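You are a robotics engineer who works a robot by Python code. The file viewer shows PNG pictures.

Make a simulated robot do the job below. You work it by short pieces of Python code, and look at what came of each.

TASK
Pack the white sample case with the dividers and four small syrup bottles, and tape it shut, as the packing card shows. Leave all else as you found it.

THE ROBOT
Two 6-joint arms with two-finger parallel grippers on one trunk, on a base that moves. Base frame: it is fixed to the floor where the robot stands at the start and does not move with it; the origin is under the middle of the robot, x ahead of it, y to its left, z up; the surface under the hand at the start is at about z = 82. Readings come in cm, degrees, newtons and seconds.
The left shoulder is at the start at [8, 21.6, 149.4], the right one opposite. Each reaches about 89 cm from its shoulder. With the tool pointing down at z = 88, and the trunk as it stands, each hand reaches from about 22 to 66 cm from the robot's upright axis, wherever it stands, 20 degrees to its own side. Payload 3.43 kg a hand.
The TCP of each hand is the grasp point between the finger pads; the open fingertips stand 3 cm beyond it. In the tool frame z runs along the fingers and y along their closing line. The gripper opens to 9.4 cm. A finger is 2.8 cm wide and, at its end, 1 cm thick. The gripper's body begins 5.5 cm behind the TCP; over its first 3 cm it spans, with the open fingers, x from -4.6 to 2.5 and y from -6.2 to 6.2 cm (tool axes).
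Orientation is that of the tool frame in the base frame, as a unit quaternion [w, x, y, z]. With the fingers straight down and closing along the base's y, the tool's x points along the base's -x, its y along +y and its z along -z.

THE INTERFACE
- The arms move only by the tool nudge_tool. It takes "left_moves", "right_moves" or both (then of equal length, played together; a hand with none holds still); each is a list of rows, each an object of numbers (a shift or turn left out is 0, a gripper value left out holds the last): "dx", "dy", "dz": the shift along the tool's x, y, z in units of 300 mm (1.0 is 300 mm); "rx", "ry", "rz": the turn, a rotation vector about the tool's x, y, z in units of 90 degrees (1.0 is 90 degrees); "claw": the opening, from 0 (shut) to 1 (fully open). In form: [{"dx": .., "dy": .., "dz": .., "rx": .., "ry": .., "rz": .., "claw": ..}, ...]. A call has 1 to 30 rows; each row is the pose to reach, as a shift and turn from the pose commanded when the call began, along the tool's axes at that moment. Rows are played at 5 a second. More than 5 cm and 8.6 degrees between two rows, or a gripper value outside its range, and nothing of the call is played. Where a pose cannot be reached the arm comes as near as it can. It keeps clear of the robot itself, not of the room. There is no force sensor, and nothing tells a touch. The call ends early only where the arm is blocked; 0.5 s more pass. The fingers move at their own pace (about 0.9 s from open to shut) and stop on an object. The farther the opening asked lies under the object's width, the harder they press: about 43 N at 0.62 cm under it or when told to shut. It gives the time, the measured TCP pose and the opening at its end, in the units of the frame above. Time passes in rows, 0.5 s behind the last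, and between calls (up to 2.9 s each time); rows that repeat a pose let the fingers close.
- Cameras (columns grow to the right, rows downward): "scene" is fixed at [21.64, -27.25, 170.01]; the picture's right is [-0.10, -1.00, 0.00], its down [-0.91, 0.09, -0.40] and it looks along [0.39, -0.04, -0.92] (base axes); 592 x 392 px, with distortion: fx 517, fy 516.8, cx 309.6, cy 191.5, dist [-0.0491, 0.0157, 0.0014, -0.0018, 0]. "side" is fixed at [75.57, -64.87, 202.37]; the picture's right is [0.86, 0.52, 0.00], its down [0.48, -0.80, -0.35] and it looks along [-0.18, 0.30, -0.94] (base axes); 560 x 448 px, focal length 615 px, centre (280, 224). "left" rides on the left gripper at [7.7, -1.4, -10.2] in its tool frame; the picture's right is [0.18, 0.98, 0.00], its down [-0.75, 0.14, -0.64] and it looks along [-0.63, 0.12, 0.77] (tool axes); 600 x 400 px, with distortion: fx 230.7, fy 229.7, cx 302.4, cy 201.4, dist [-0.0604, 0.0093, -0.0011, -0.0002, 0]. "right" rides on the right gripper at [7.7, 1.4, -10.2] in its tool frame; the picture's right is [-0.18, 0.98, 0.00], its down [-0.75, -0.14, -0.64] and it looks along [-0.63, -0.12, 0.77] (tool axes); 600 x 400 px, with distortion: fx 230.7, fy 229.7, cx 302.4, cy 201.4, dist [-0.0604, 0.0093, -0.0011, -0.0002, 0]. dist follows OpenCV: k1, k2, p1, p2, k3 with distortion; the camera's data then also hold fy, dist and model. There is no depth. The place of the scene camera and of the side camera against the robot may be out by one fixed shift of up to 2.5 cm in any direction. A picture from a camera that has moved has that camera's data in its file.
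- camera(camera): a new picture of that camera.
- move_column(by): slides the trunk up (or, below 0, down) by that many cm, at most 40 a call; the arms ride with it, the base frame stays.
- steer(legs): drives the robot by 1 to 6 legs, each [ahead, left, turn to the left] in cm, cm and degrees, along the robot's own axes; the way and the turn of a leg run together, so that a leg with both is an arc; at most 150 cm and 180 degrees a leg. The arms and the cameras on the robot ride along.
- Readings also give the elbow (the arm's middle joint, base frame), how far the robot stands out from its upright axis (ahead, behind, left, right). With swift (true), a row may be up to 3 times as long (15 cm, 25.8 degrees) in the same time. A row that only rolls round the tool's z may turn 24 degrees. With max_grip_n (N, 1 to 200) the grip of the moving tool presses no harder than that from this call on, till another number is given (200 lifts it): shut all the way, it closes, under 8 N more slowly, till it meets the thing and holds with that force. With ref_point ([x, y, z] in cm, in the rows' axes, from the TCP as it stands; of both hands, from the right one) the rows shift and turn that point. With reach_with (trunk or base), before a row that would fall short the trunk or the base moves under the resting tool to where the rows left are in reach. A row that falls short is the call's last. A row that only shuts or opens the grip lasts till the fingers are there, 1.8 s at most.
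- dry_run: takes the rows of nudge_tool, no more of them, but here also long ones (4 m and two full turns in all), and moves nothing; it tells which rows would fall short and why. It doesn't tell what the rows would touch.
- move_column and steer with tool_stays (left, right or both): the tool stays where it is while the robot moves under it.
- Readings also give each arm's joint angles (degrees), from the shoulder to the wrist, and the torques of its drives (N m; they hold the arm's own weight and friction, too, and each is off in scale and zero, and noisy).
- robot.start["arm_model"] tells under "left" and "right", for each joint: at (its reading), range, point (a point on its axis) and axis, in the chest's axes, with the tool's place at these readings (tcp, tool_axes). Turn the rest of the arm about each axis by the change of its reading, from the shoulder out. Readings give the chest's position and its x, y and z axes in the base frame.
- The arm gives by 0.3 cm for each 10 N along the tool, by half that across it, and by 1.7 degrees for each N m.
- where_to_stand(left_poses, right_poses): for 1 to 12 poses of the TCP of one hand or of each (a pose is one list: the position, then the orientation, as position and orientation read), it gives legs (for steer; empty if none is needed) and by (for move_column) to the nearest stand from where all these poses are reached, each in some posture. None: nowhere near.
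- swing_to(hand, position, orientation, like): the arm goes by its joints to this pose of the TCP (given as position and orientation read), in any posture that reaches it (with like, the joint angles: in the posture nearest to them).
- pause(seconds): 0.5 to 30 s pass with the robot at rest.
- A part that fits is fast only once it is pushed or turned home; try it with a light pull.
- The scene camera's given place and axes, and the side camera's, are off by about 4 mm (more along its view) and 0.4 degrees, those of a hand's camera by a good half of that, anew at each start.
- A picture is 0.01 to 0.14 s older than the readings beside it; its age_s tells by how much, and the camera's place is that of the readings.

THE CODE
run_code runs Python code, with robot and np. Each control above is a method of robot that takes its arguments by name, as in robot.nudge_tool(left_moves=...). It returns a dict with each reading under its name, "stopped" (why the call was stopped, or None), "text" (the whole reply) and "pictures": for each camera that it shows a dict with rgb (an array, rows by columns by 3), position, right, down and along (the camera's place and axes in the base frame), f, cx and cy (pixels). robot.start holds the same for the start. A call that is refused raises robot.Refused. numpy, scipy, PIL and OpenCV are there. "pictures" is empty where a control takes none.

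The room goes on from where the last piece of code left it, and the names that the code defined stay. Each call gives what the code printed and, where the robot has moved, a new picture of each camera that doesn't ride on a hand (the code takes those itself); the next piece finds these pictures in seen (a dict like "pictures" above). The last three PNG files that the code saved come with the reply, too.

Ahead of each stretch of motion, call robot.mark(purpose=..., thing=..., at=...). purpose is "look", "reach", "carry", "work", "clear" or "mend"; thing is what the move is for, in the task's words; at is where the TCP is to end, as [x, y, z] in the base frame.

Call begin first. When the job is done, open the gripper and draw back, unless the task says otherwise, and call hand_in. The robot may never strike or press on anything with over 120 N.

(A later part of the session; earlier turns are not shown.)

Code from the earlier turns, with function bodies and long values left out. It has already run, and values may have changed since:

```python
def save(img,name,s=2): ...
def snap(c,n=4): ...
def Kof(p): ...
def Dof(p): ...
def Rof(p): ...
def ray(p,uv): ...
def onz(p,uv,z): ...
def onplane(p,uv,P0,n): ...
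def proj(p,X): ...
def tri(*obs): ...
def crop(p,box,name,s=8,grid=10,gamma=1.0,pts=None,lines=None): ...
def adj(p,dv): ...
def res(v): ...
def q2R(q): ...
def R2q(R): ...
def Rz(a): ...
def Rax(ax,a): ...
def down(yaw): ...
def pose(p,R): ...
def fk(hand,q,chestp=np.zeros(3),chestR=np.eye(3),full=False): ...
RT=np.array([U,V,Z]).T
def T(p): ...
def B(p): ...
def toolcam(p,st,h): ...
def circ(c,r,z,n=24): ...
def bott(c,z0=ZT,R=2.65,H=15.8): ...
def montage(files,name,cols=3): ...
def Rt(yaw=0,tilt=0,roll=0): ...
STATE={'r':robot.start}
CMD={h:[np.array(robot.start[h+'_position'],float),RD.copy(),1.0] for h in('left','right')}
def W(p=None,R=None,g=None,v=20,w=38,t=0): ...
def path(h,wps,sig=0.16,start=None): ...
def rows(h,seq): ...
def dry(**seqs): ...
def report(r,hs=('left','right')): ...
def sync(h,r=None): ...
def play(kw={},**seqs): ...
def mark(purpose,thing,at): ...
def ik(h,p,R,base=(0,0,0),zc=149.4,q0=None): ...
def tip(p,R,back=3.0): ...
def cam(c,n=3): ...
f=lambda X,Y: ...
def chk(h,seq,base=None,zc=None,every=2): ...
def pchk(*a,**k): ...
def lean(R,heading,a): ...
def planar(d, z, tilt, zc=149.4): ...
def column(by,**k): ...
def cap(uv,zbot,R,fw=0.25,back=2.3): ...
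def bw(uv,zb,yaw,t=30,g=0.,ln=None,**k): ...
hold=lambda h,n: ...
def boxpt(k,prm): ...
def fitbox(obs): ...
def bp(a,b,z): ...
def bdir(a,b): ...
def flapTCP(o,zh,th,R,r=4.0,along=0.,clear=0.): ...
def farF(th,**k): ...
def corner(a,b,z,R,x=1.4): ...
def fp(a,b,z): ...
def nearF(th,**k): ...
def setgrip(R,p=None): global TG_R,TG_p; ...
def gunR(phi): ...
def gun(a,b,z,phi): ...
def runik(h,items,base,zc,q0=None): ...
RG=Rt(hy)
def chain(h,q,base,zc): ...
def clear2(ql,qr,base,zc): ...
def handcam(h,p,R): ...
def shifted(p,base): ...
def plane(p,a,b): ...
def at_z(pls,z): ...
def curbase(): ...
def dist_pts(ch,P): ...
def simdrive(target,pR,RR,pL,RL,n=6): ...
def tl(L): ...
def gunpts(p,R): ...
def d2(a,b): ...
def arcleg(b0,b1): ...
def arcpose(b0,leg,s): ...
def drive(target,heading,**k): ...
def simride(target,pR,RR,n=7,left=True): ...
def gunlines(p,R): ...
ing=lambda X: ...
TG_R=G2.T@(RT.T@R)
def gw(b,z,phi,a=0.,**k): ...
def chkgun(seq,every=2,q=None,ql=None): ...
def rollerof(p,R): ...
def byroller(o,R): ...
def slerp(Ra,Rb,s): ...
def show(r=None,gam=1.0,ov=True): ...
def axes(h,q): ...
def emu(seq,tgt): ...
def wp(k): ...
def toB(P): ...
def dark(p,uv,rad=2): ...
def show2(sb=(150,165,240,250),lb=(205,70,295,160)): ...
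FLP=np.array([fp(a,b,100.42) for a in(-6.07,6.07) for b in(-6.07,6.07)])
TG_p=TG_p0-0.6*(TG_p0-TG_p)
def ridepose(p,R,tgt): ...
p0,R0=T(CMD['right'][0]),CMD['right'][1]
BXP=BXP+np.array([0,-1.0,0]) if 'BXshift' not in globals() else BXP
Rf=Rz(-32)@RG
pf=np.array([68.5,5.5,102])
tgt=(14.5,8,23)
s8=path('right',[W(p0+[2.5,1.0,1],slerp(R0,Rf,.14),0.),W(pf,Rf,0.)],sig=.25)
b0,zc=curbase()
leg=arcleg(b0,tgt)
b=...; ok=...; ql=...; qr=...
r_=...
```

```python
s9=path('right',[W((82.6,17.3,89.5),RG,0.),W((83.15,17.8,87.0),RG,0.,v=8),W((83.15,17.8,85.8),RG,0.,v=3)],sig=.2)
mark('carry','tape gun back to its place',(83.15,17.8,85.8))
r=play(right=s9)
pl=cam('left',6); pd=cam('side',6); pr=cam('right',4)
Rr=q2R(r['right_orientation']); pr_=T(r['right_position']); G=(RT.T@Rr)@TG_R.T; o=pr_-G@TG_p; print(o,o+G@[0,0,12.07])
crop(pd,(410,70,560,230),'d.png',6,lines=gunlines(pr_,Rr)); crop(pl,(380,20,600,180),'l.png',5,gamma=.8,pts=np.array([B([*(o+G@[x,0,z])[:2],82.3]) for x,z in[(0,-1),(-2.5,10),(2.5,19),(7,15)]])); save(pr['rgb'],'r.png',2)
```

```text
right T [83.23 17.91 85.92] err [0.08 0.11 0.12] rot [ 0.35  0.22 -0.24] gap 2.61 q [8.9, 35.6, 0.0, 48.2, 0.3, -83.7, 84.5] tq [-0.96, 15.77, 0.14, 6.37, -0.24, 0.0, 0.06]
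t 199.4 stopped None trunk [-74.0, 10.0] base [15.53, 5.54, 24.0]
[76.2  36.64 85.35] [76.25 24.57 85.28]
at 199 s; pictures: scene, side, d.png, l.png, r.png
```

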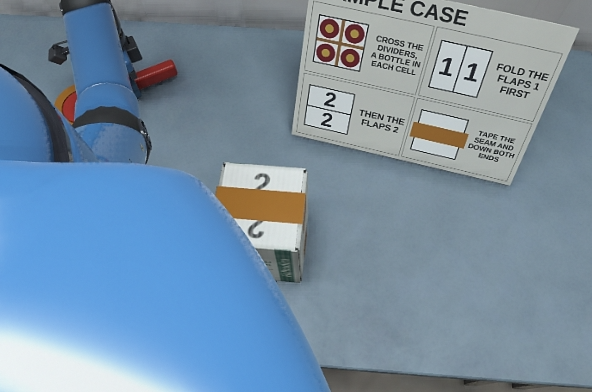

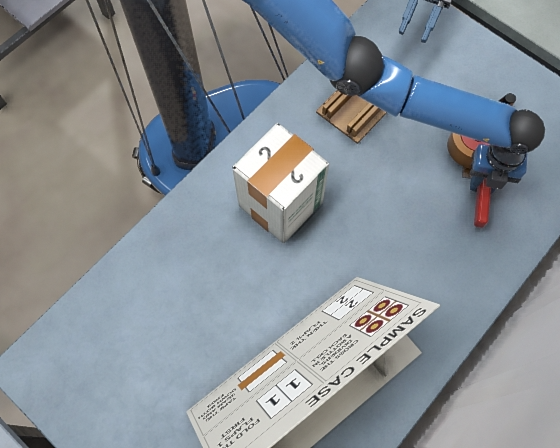

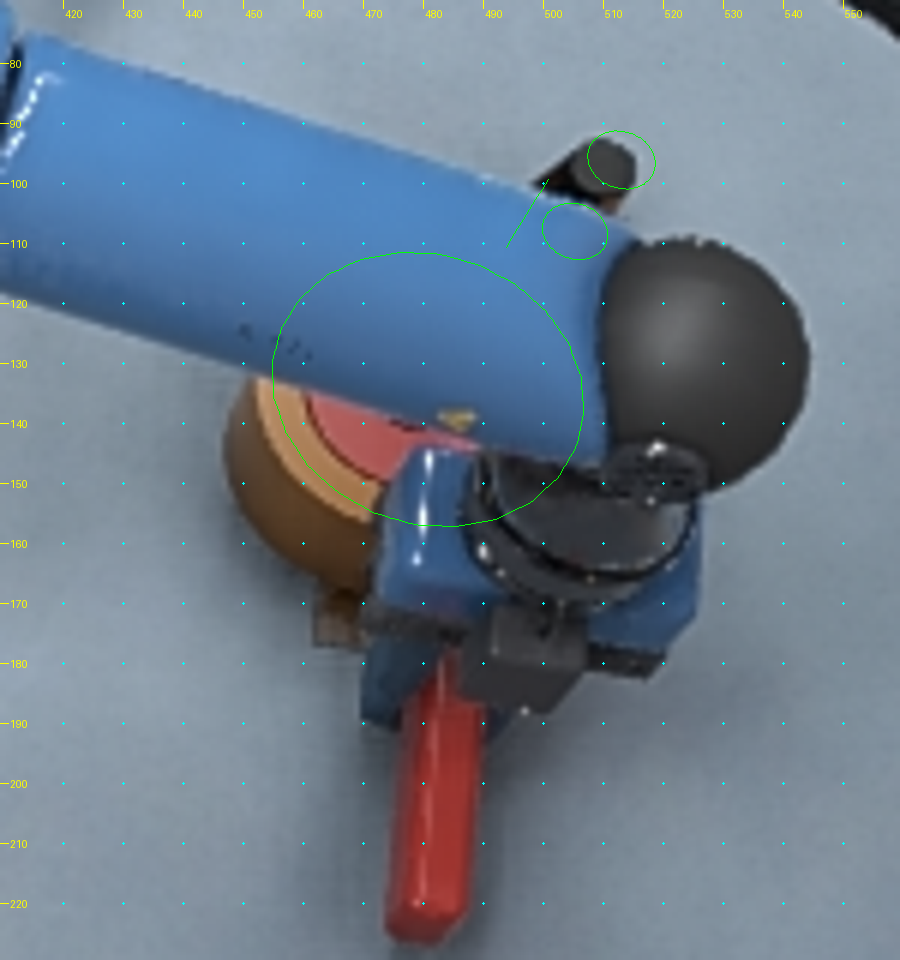

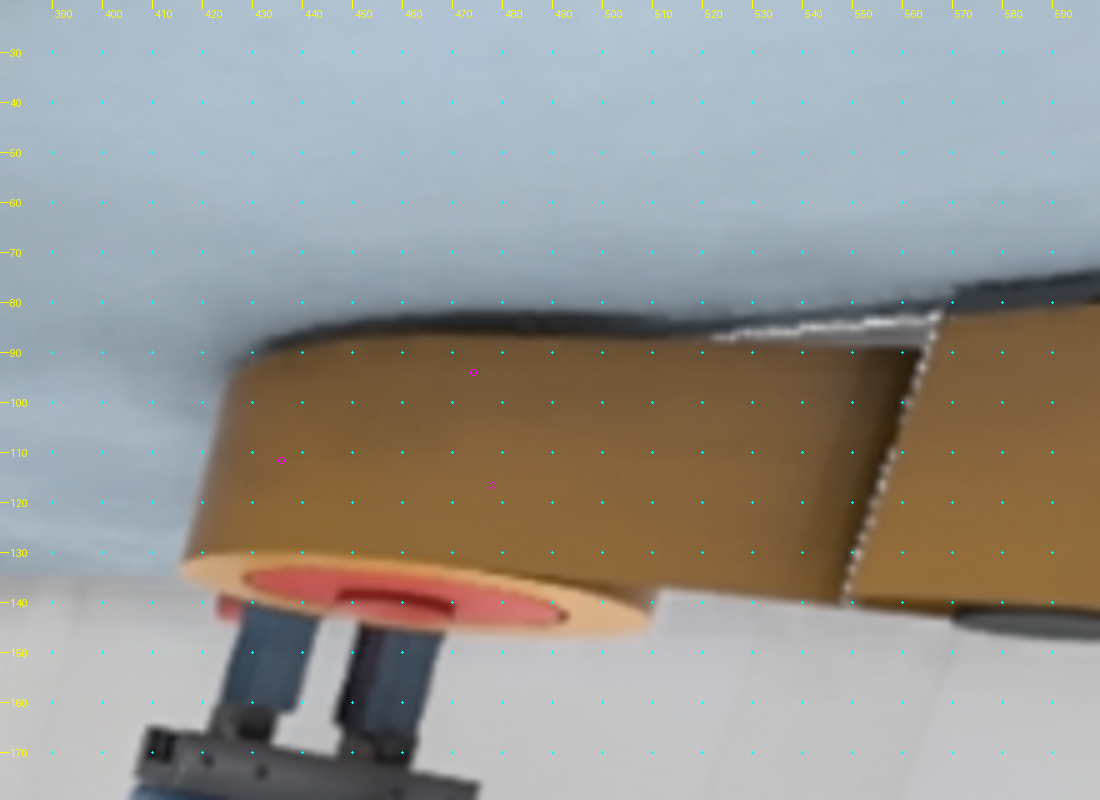

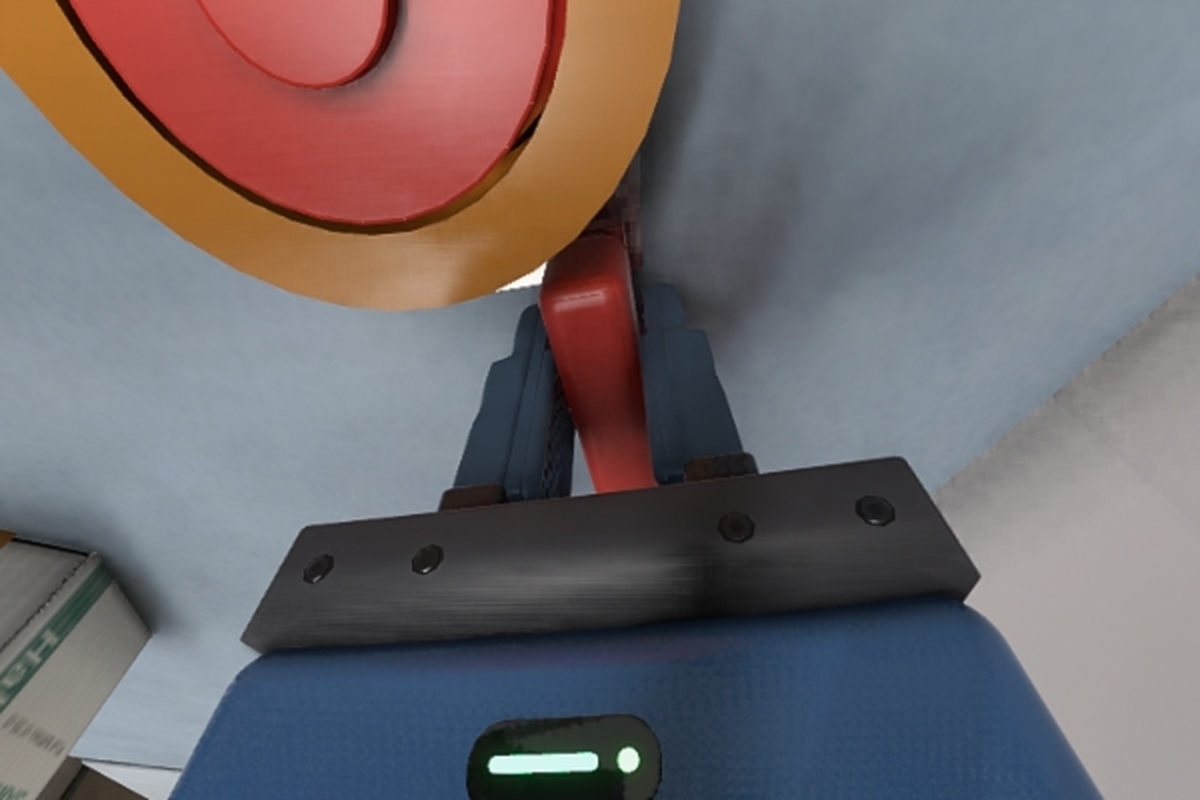

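```python
p0=T(CMD['right'][0])
CMD['right'][2]=0.0
sA=[(CMD['right'][0].copy(),CMD['right'][1].copy(),0.55)]
sB=path('right',[W(p0+[0,0,7],g=.55,v=16),W((70,10,104),g=1.0,v=22)],sig=.2,start=sA[-1])
r_=dry(right=sA+sB)
if 'every row is in reach' in r_['text']:
    mark('clear','tape gun',(70,10,104))
    r=play(right=sA+sA+sB)
    pd=cam('side',6); ps=cam('scene',6); pl=cam('left',6); pr=cam('right',4)
    crop(pd,(420,70,560,240),'d.png',6,pts=np.array([B((76.23,36.35,87.6)),B((76.2,24.25,87.8)),B((87.85,9.45,86.5))])); save(pl['rgb'],'l.png',2); save(pr['rgb'],'r.png',2)
```

```text
11 rows: right hand would fall short: row 8, 9, 10, 11 (row 8: joint 5 at its end (1 is at the shoulder); short by 3.5 cm and 0.0 degrees; no clear posture reaches the last pose from here; it does with the base -14.1 cm ahead and 14.1 to the left; it does with the tool turned by [27.0, -13.0, 0.0] degrees about the base axes; with reach_with the robot looks for a place from which the rows are in reach)
at 199 s; pictures: scene, side
```

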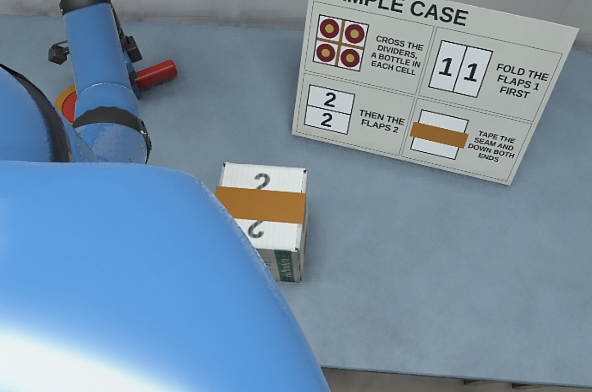

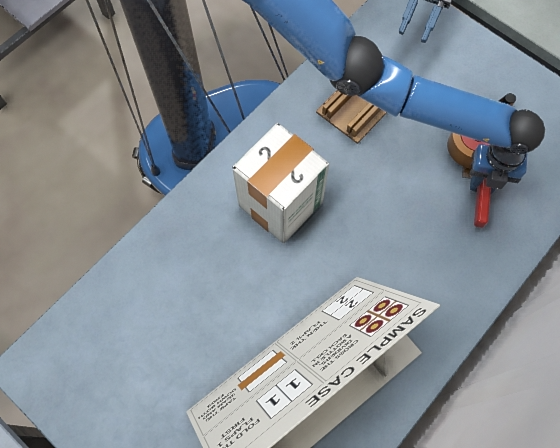

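```python
ax=B([np.sin(np.radians(23)),-np.cos(np.radians(23)),0]); Re=Rax(ax,24)@RG; print(T(Re[:,2]))
sB=path('right',[W(p0+[0,0,7],g=.55,v=16),W((76,14,107),Re,g=1.0,v=22)],sig=.2,start=sA[-1])
chkgun(sB,3)
r_=dry(right=sA+sB)
if 'every row is in reach' in r_['text']:
    mark('clear','tape gun',(76,14,107))
    r=play(right=sA)
    print('gap',r['right_finger_gap'])
    if r['right_finger_gap']>4.5:
        r=play(right=sB)
    pd=cam('side',6); ps=cam('scene',6); pl=cam('left',6); pr=cam('right',4)
    crop(pd,(420,70,560,240),'d.png',6,pts=np.array([B((76.23,36.35,87.6)),B((76.2,24.25,87.8)),B((87.85,9.45,86.5))])); save(pl['rgb'],'l.png',2); save(pr['rgb'],'r.png',2)
```

```text
[ 0.37  0.16 -0.91]
0 [83. 18. 86.] rol [76.  36.5 85.5] [  9.  35.  49.   0. -84.  84.] 0.0 arms 22.7 gun-L 18.1 card 25.8 box 29.1
3 [82. 17. 94.] rol [75.2 36.  93.4] [  9.  30.  72.  -0. -99.  84.] 0.0 arms 23.2 gun-L 16.3 card 24.7 box 28.2
6 [ 77.  15. 105.] rol [ 70.2  33.4 104.3] [   9.   17.  111.   -1. -108.   84.] 0.0 arms 24.8 gun-L 14.7 card 22.9 box 23.9
8 [ 76.  14. 107.] rol [ 69.1  32.8 106.7] [   9.   15.  118.   -1. -109.   84.] 0.0 arms 25.5 gun-L 15.0 card 23.0 box 23.0
10 rows: every row is in reach
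right T [83.06 17.9  85.84] err [-0.09  0.1   0.04] rot [ 0.35  0.22 -0.24] gap 5.21 q [8.9, 35.5, 0.0, 48.0, 0.3, -83.6, 84.6] tq [-0.76, 14.7, -0.1, 6.03, -0.05, -0.07, 0.07]
t 200.4 stopped None trunk [-74.0, 10.0] base [15.53, 5.54, 24.0]
gap 5.21
right T [ 76.04  14.02 106.96] err [ 0.04  0.02 -0.04] rot [ 0.02 -0.01 -0.04] gap 9.24 q [8.9, 14.9, 0.0, 117.8, -0.8, -108.6, 84.0] tq [-0.7, 9.68, 0.1, 5.59, -0.08, 0.44, 0.04]
t 202.5 stopped None trunk [-74.0, 10.0] base [15.53, 5.54, 24.0]
at 203 s; pictures: scene, side, d.png, l.png, r.png
```

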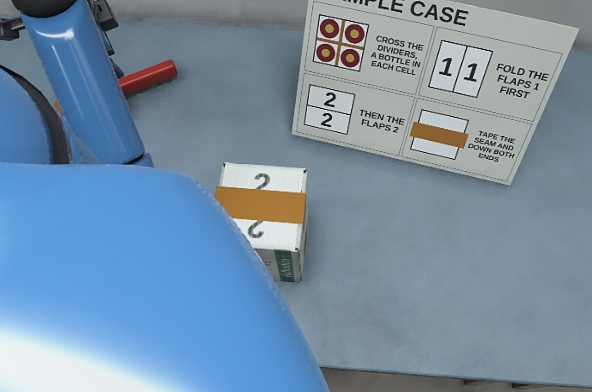

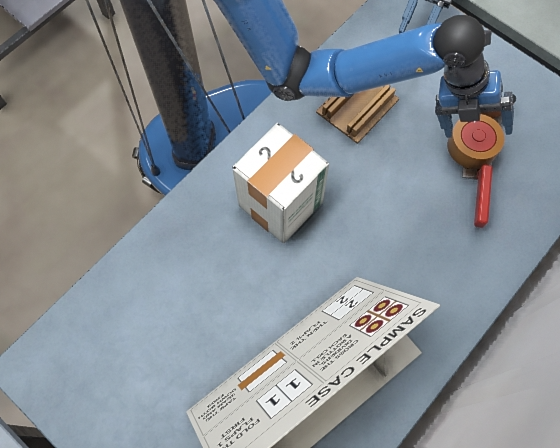

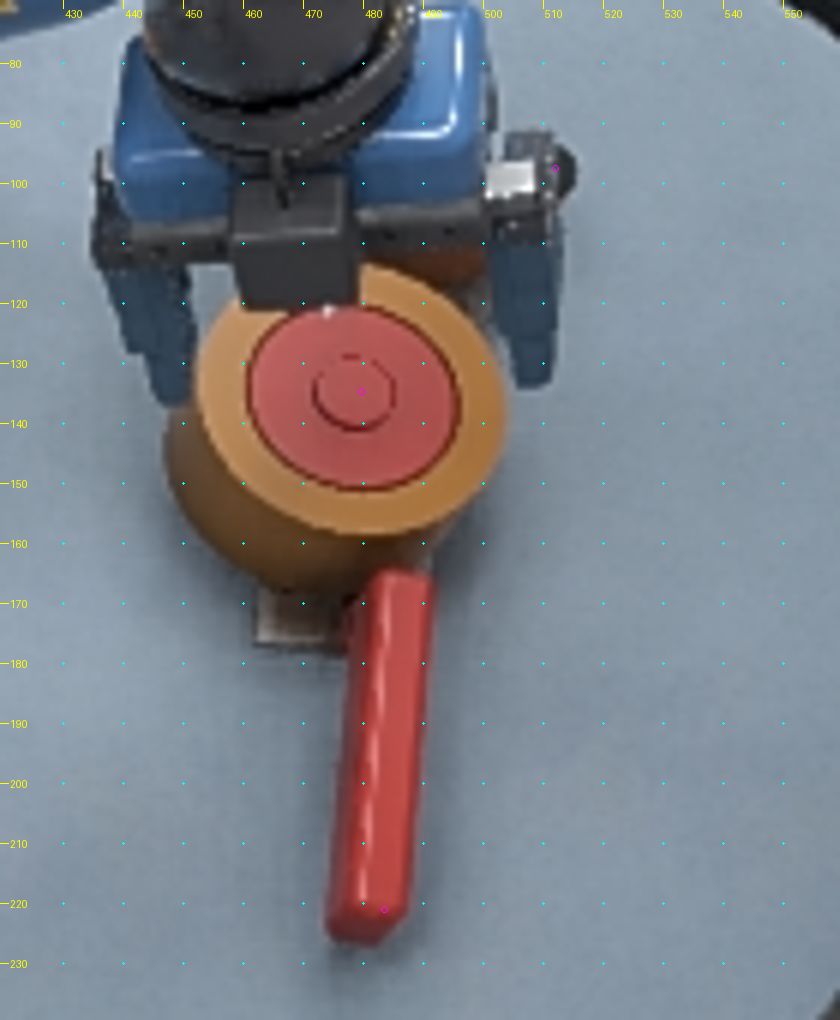

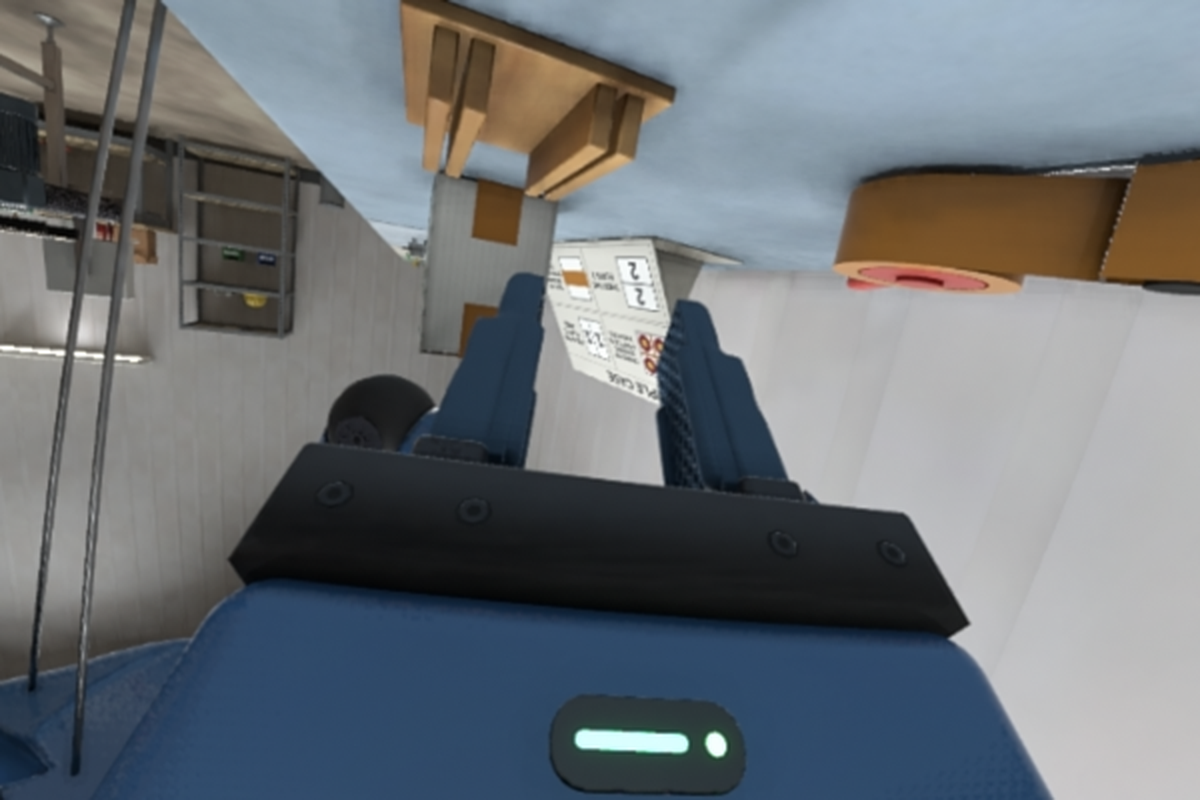

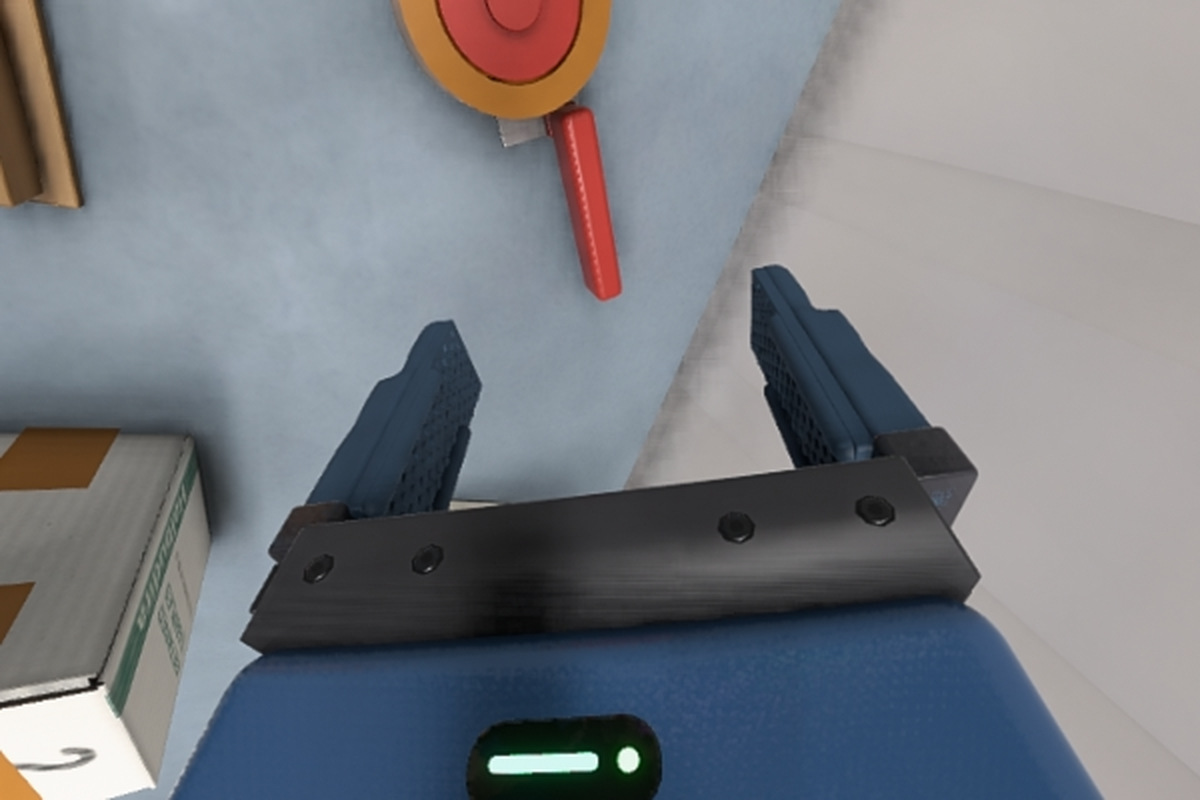

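```python
mark('clear','white sample case',T(CMD['left'][0]))
r=play(left=[(CMD['left'][0].copy(),CMD['left'][1].copy(),1.0)])
pd=cam('side',6); ps=cam('scene',6)
st=robot.start['pictures']
save(np.concatenate([st['side']['rgb'],pd['rgb']],1),'d.png',1.5)
crop(pd,(215,105,345,255),'d2.png',7,pts=FLP)
```

```text
left T [51.59 33.56 94.58] err [-0.12 -0.1  -0.07] rot [-0.08  0.05 -0.04] gap 9.4 q [-4.9, 11.3, 0.0, 81.8, 62.3, -102.2, -92.6] tq [-0.35, 13.57, -0.04, 5.9, 1.04, -0.38, -0.05]
t 203.7 stopped None trunk [-74.0, 10.0] base [15.53, 5.54, 24.0]
at 204 s; pictures: scene, side, d.png, d2.png
```

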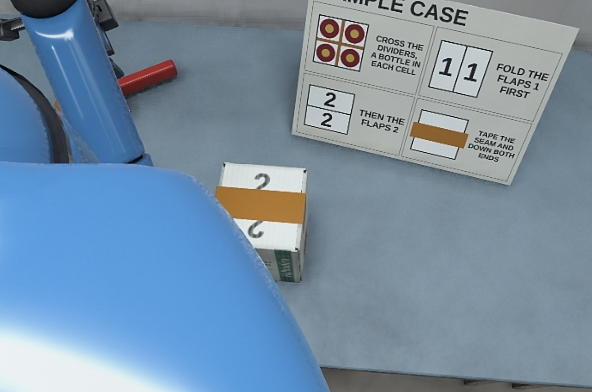

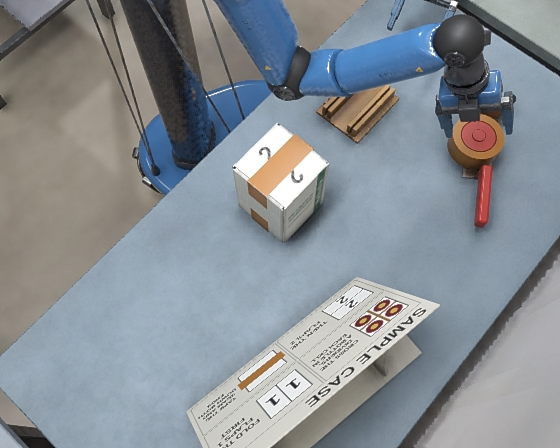

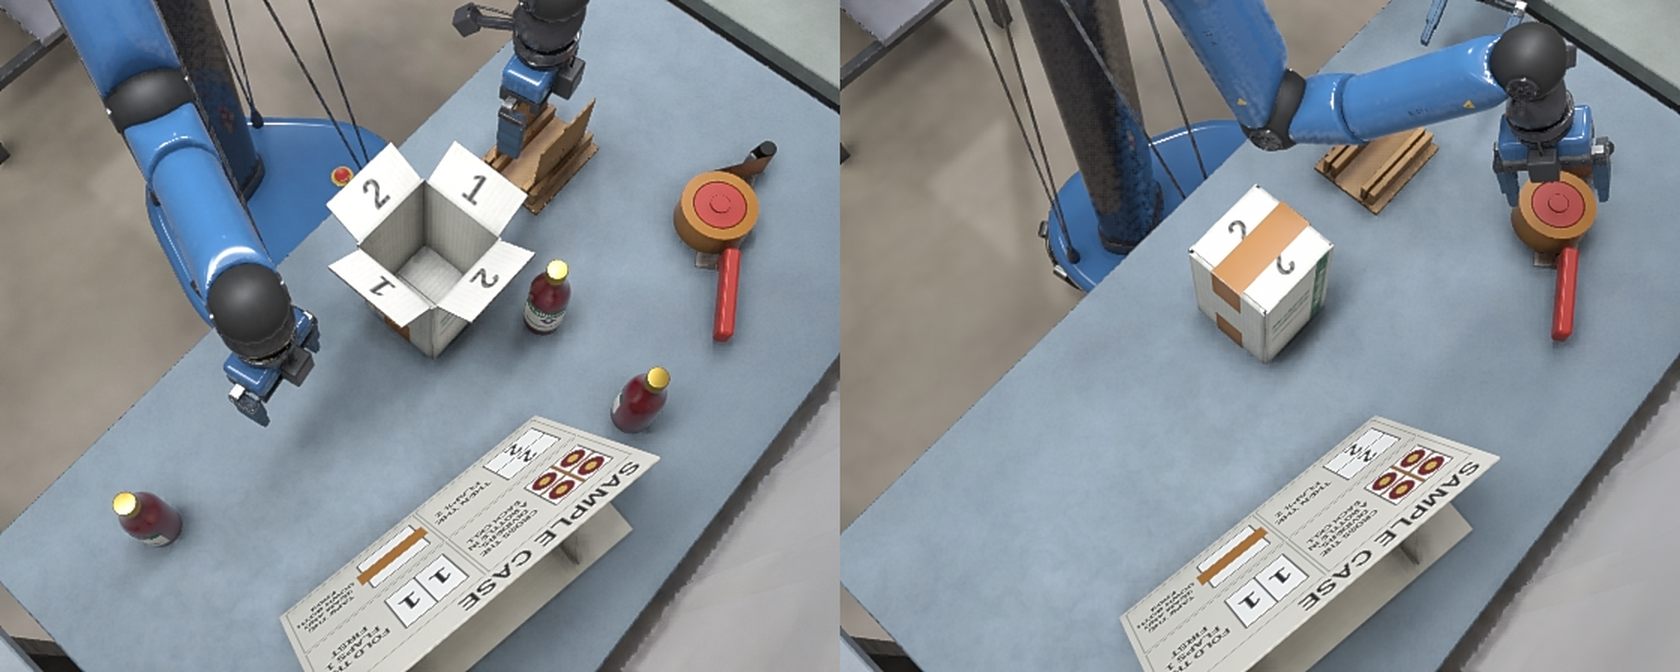

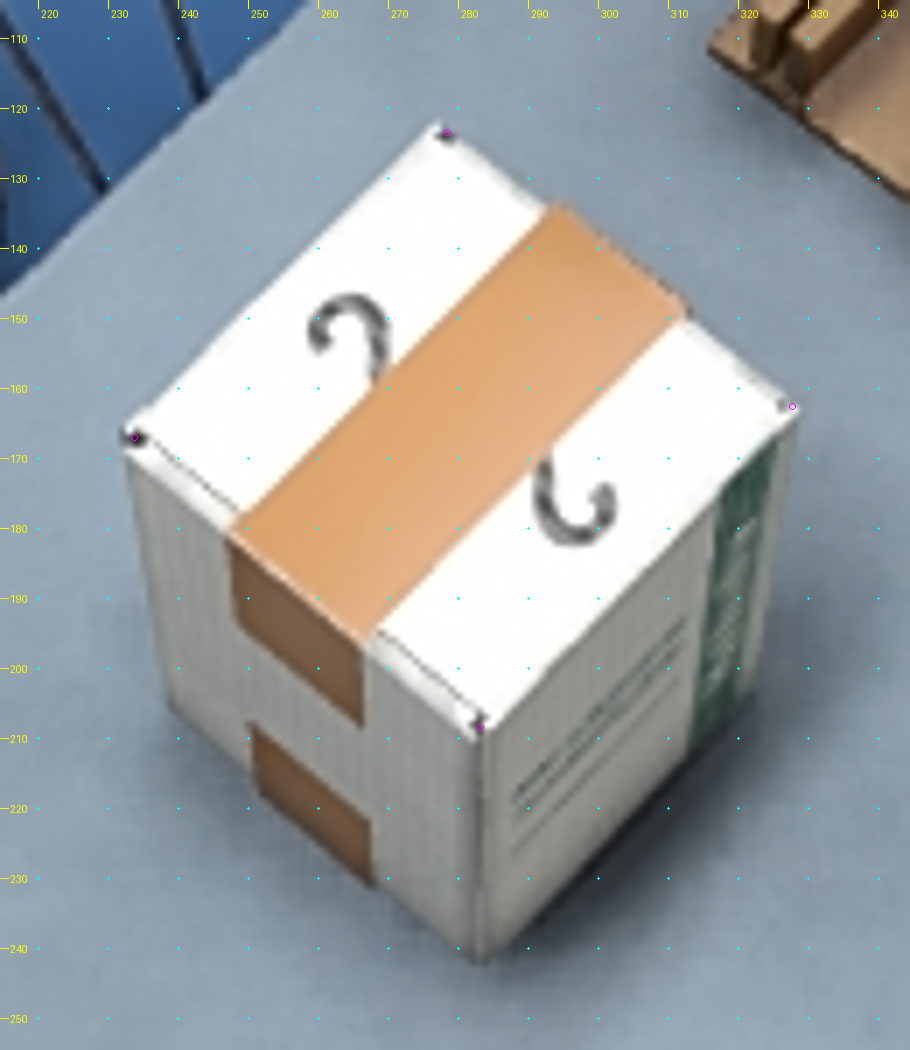

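Request:
hand_in()

```text
Handed in.
```

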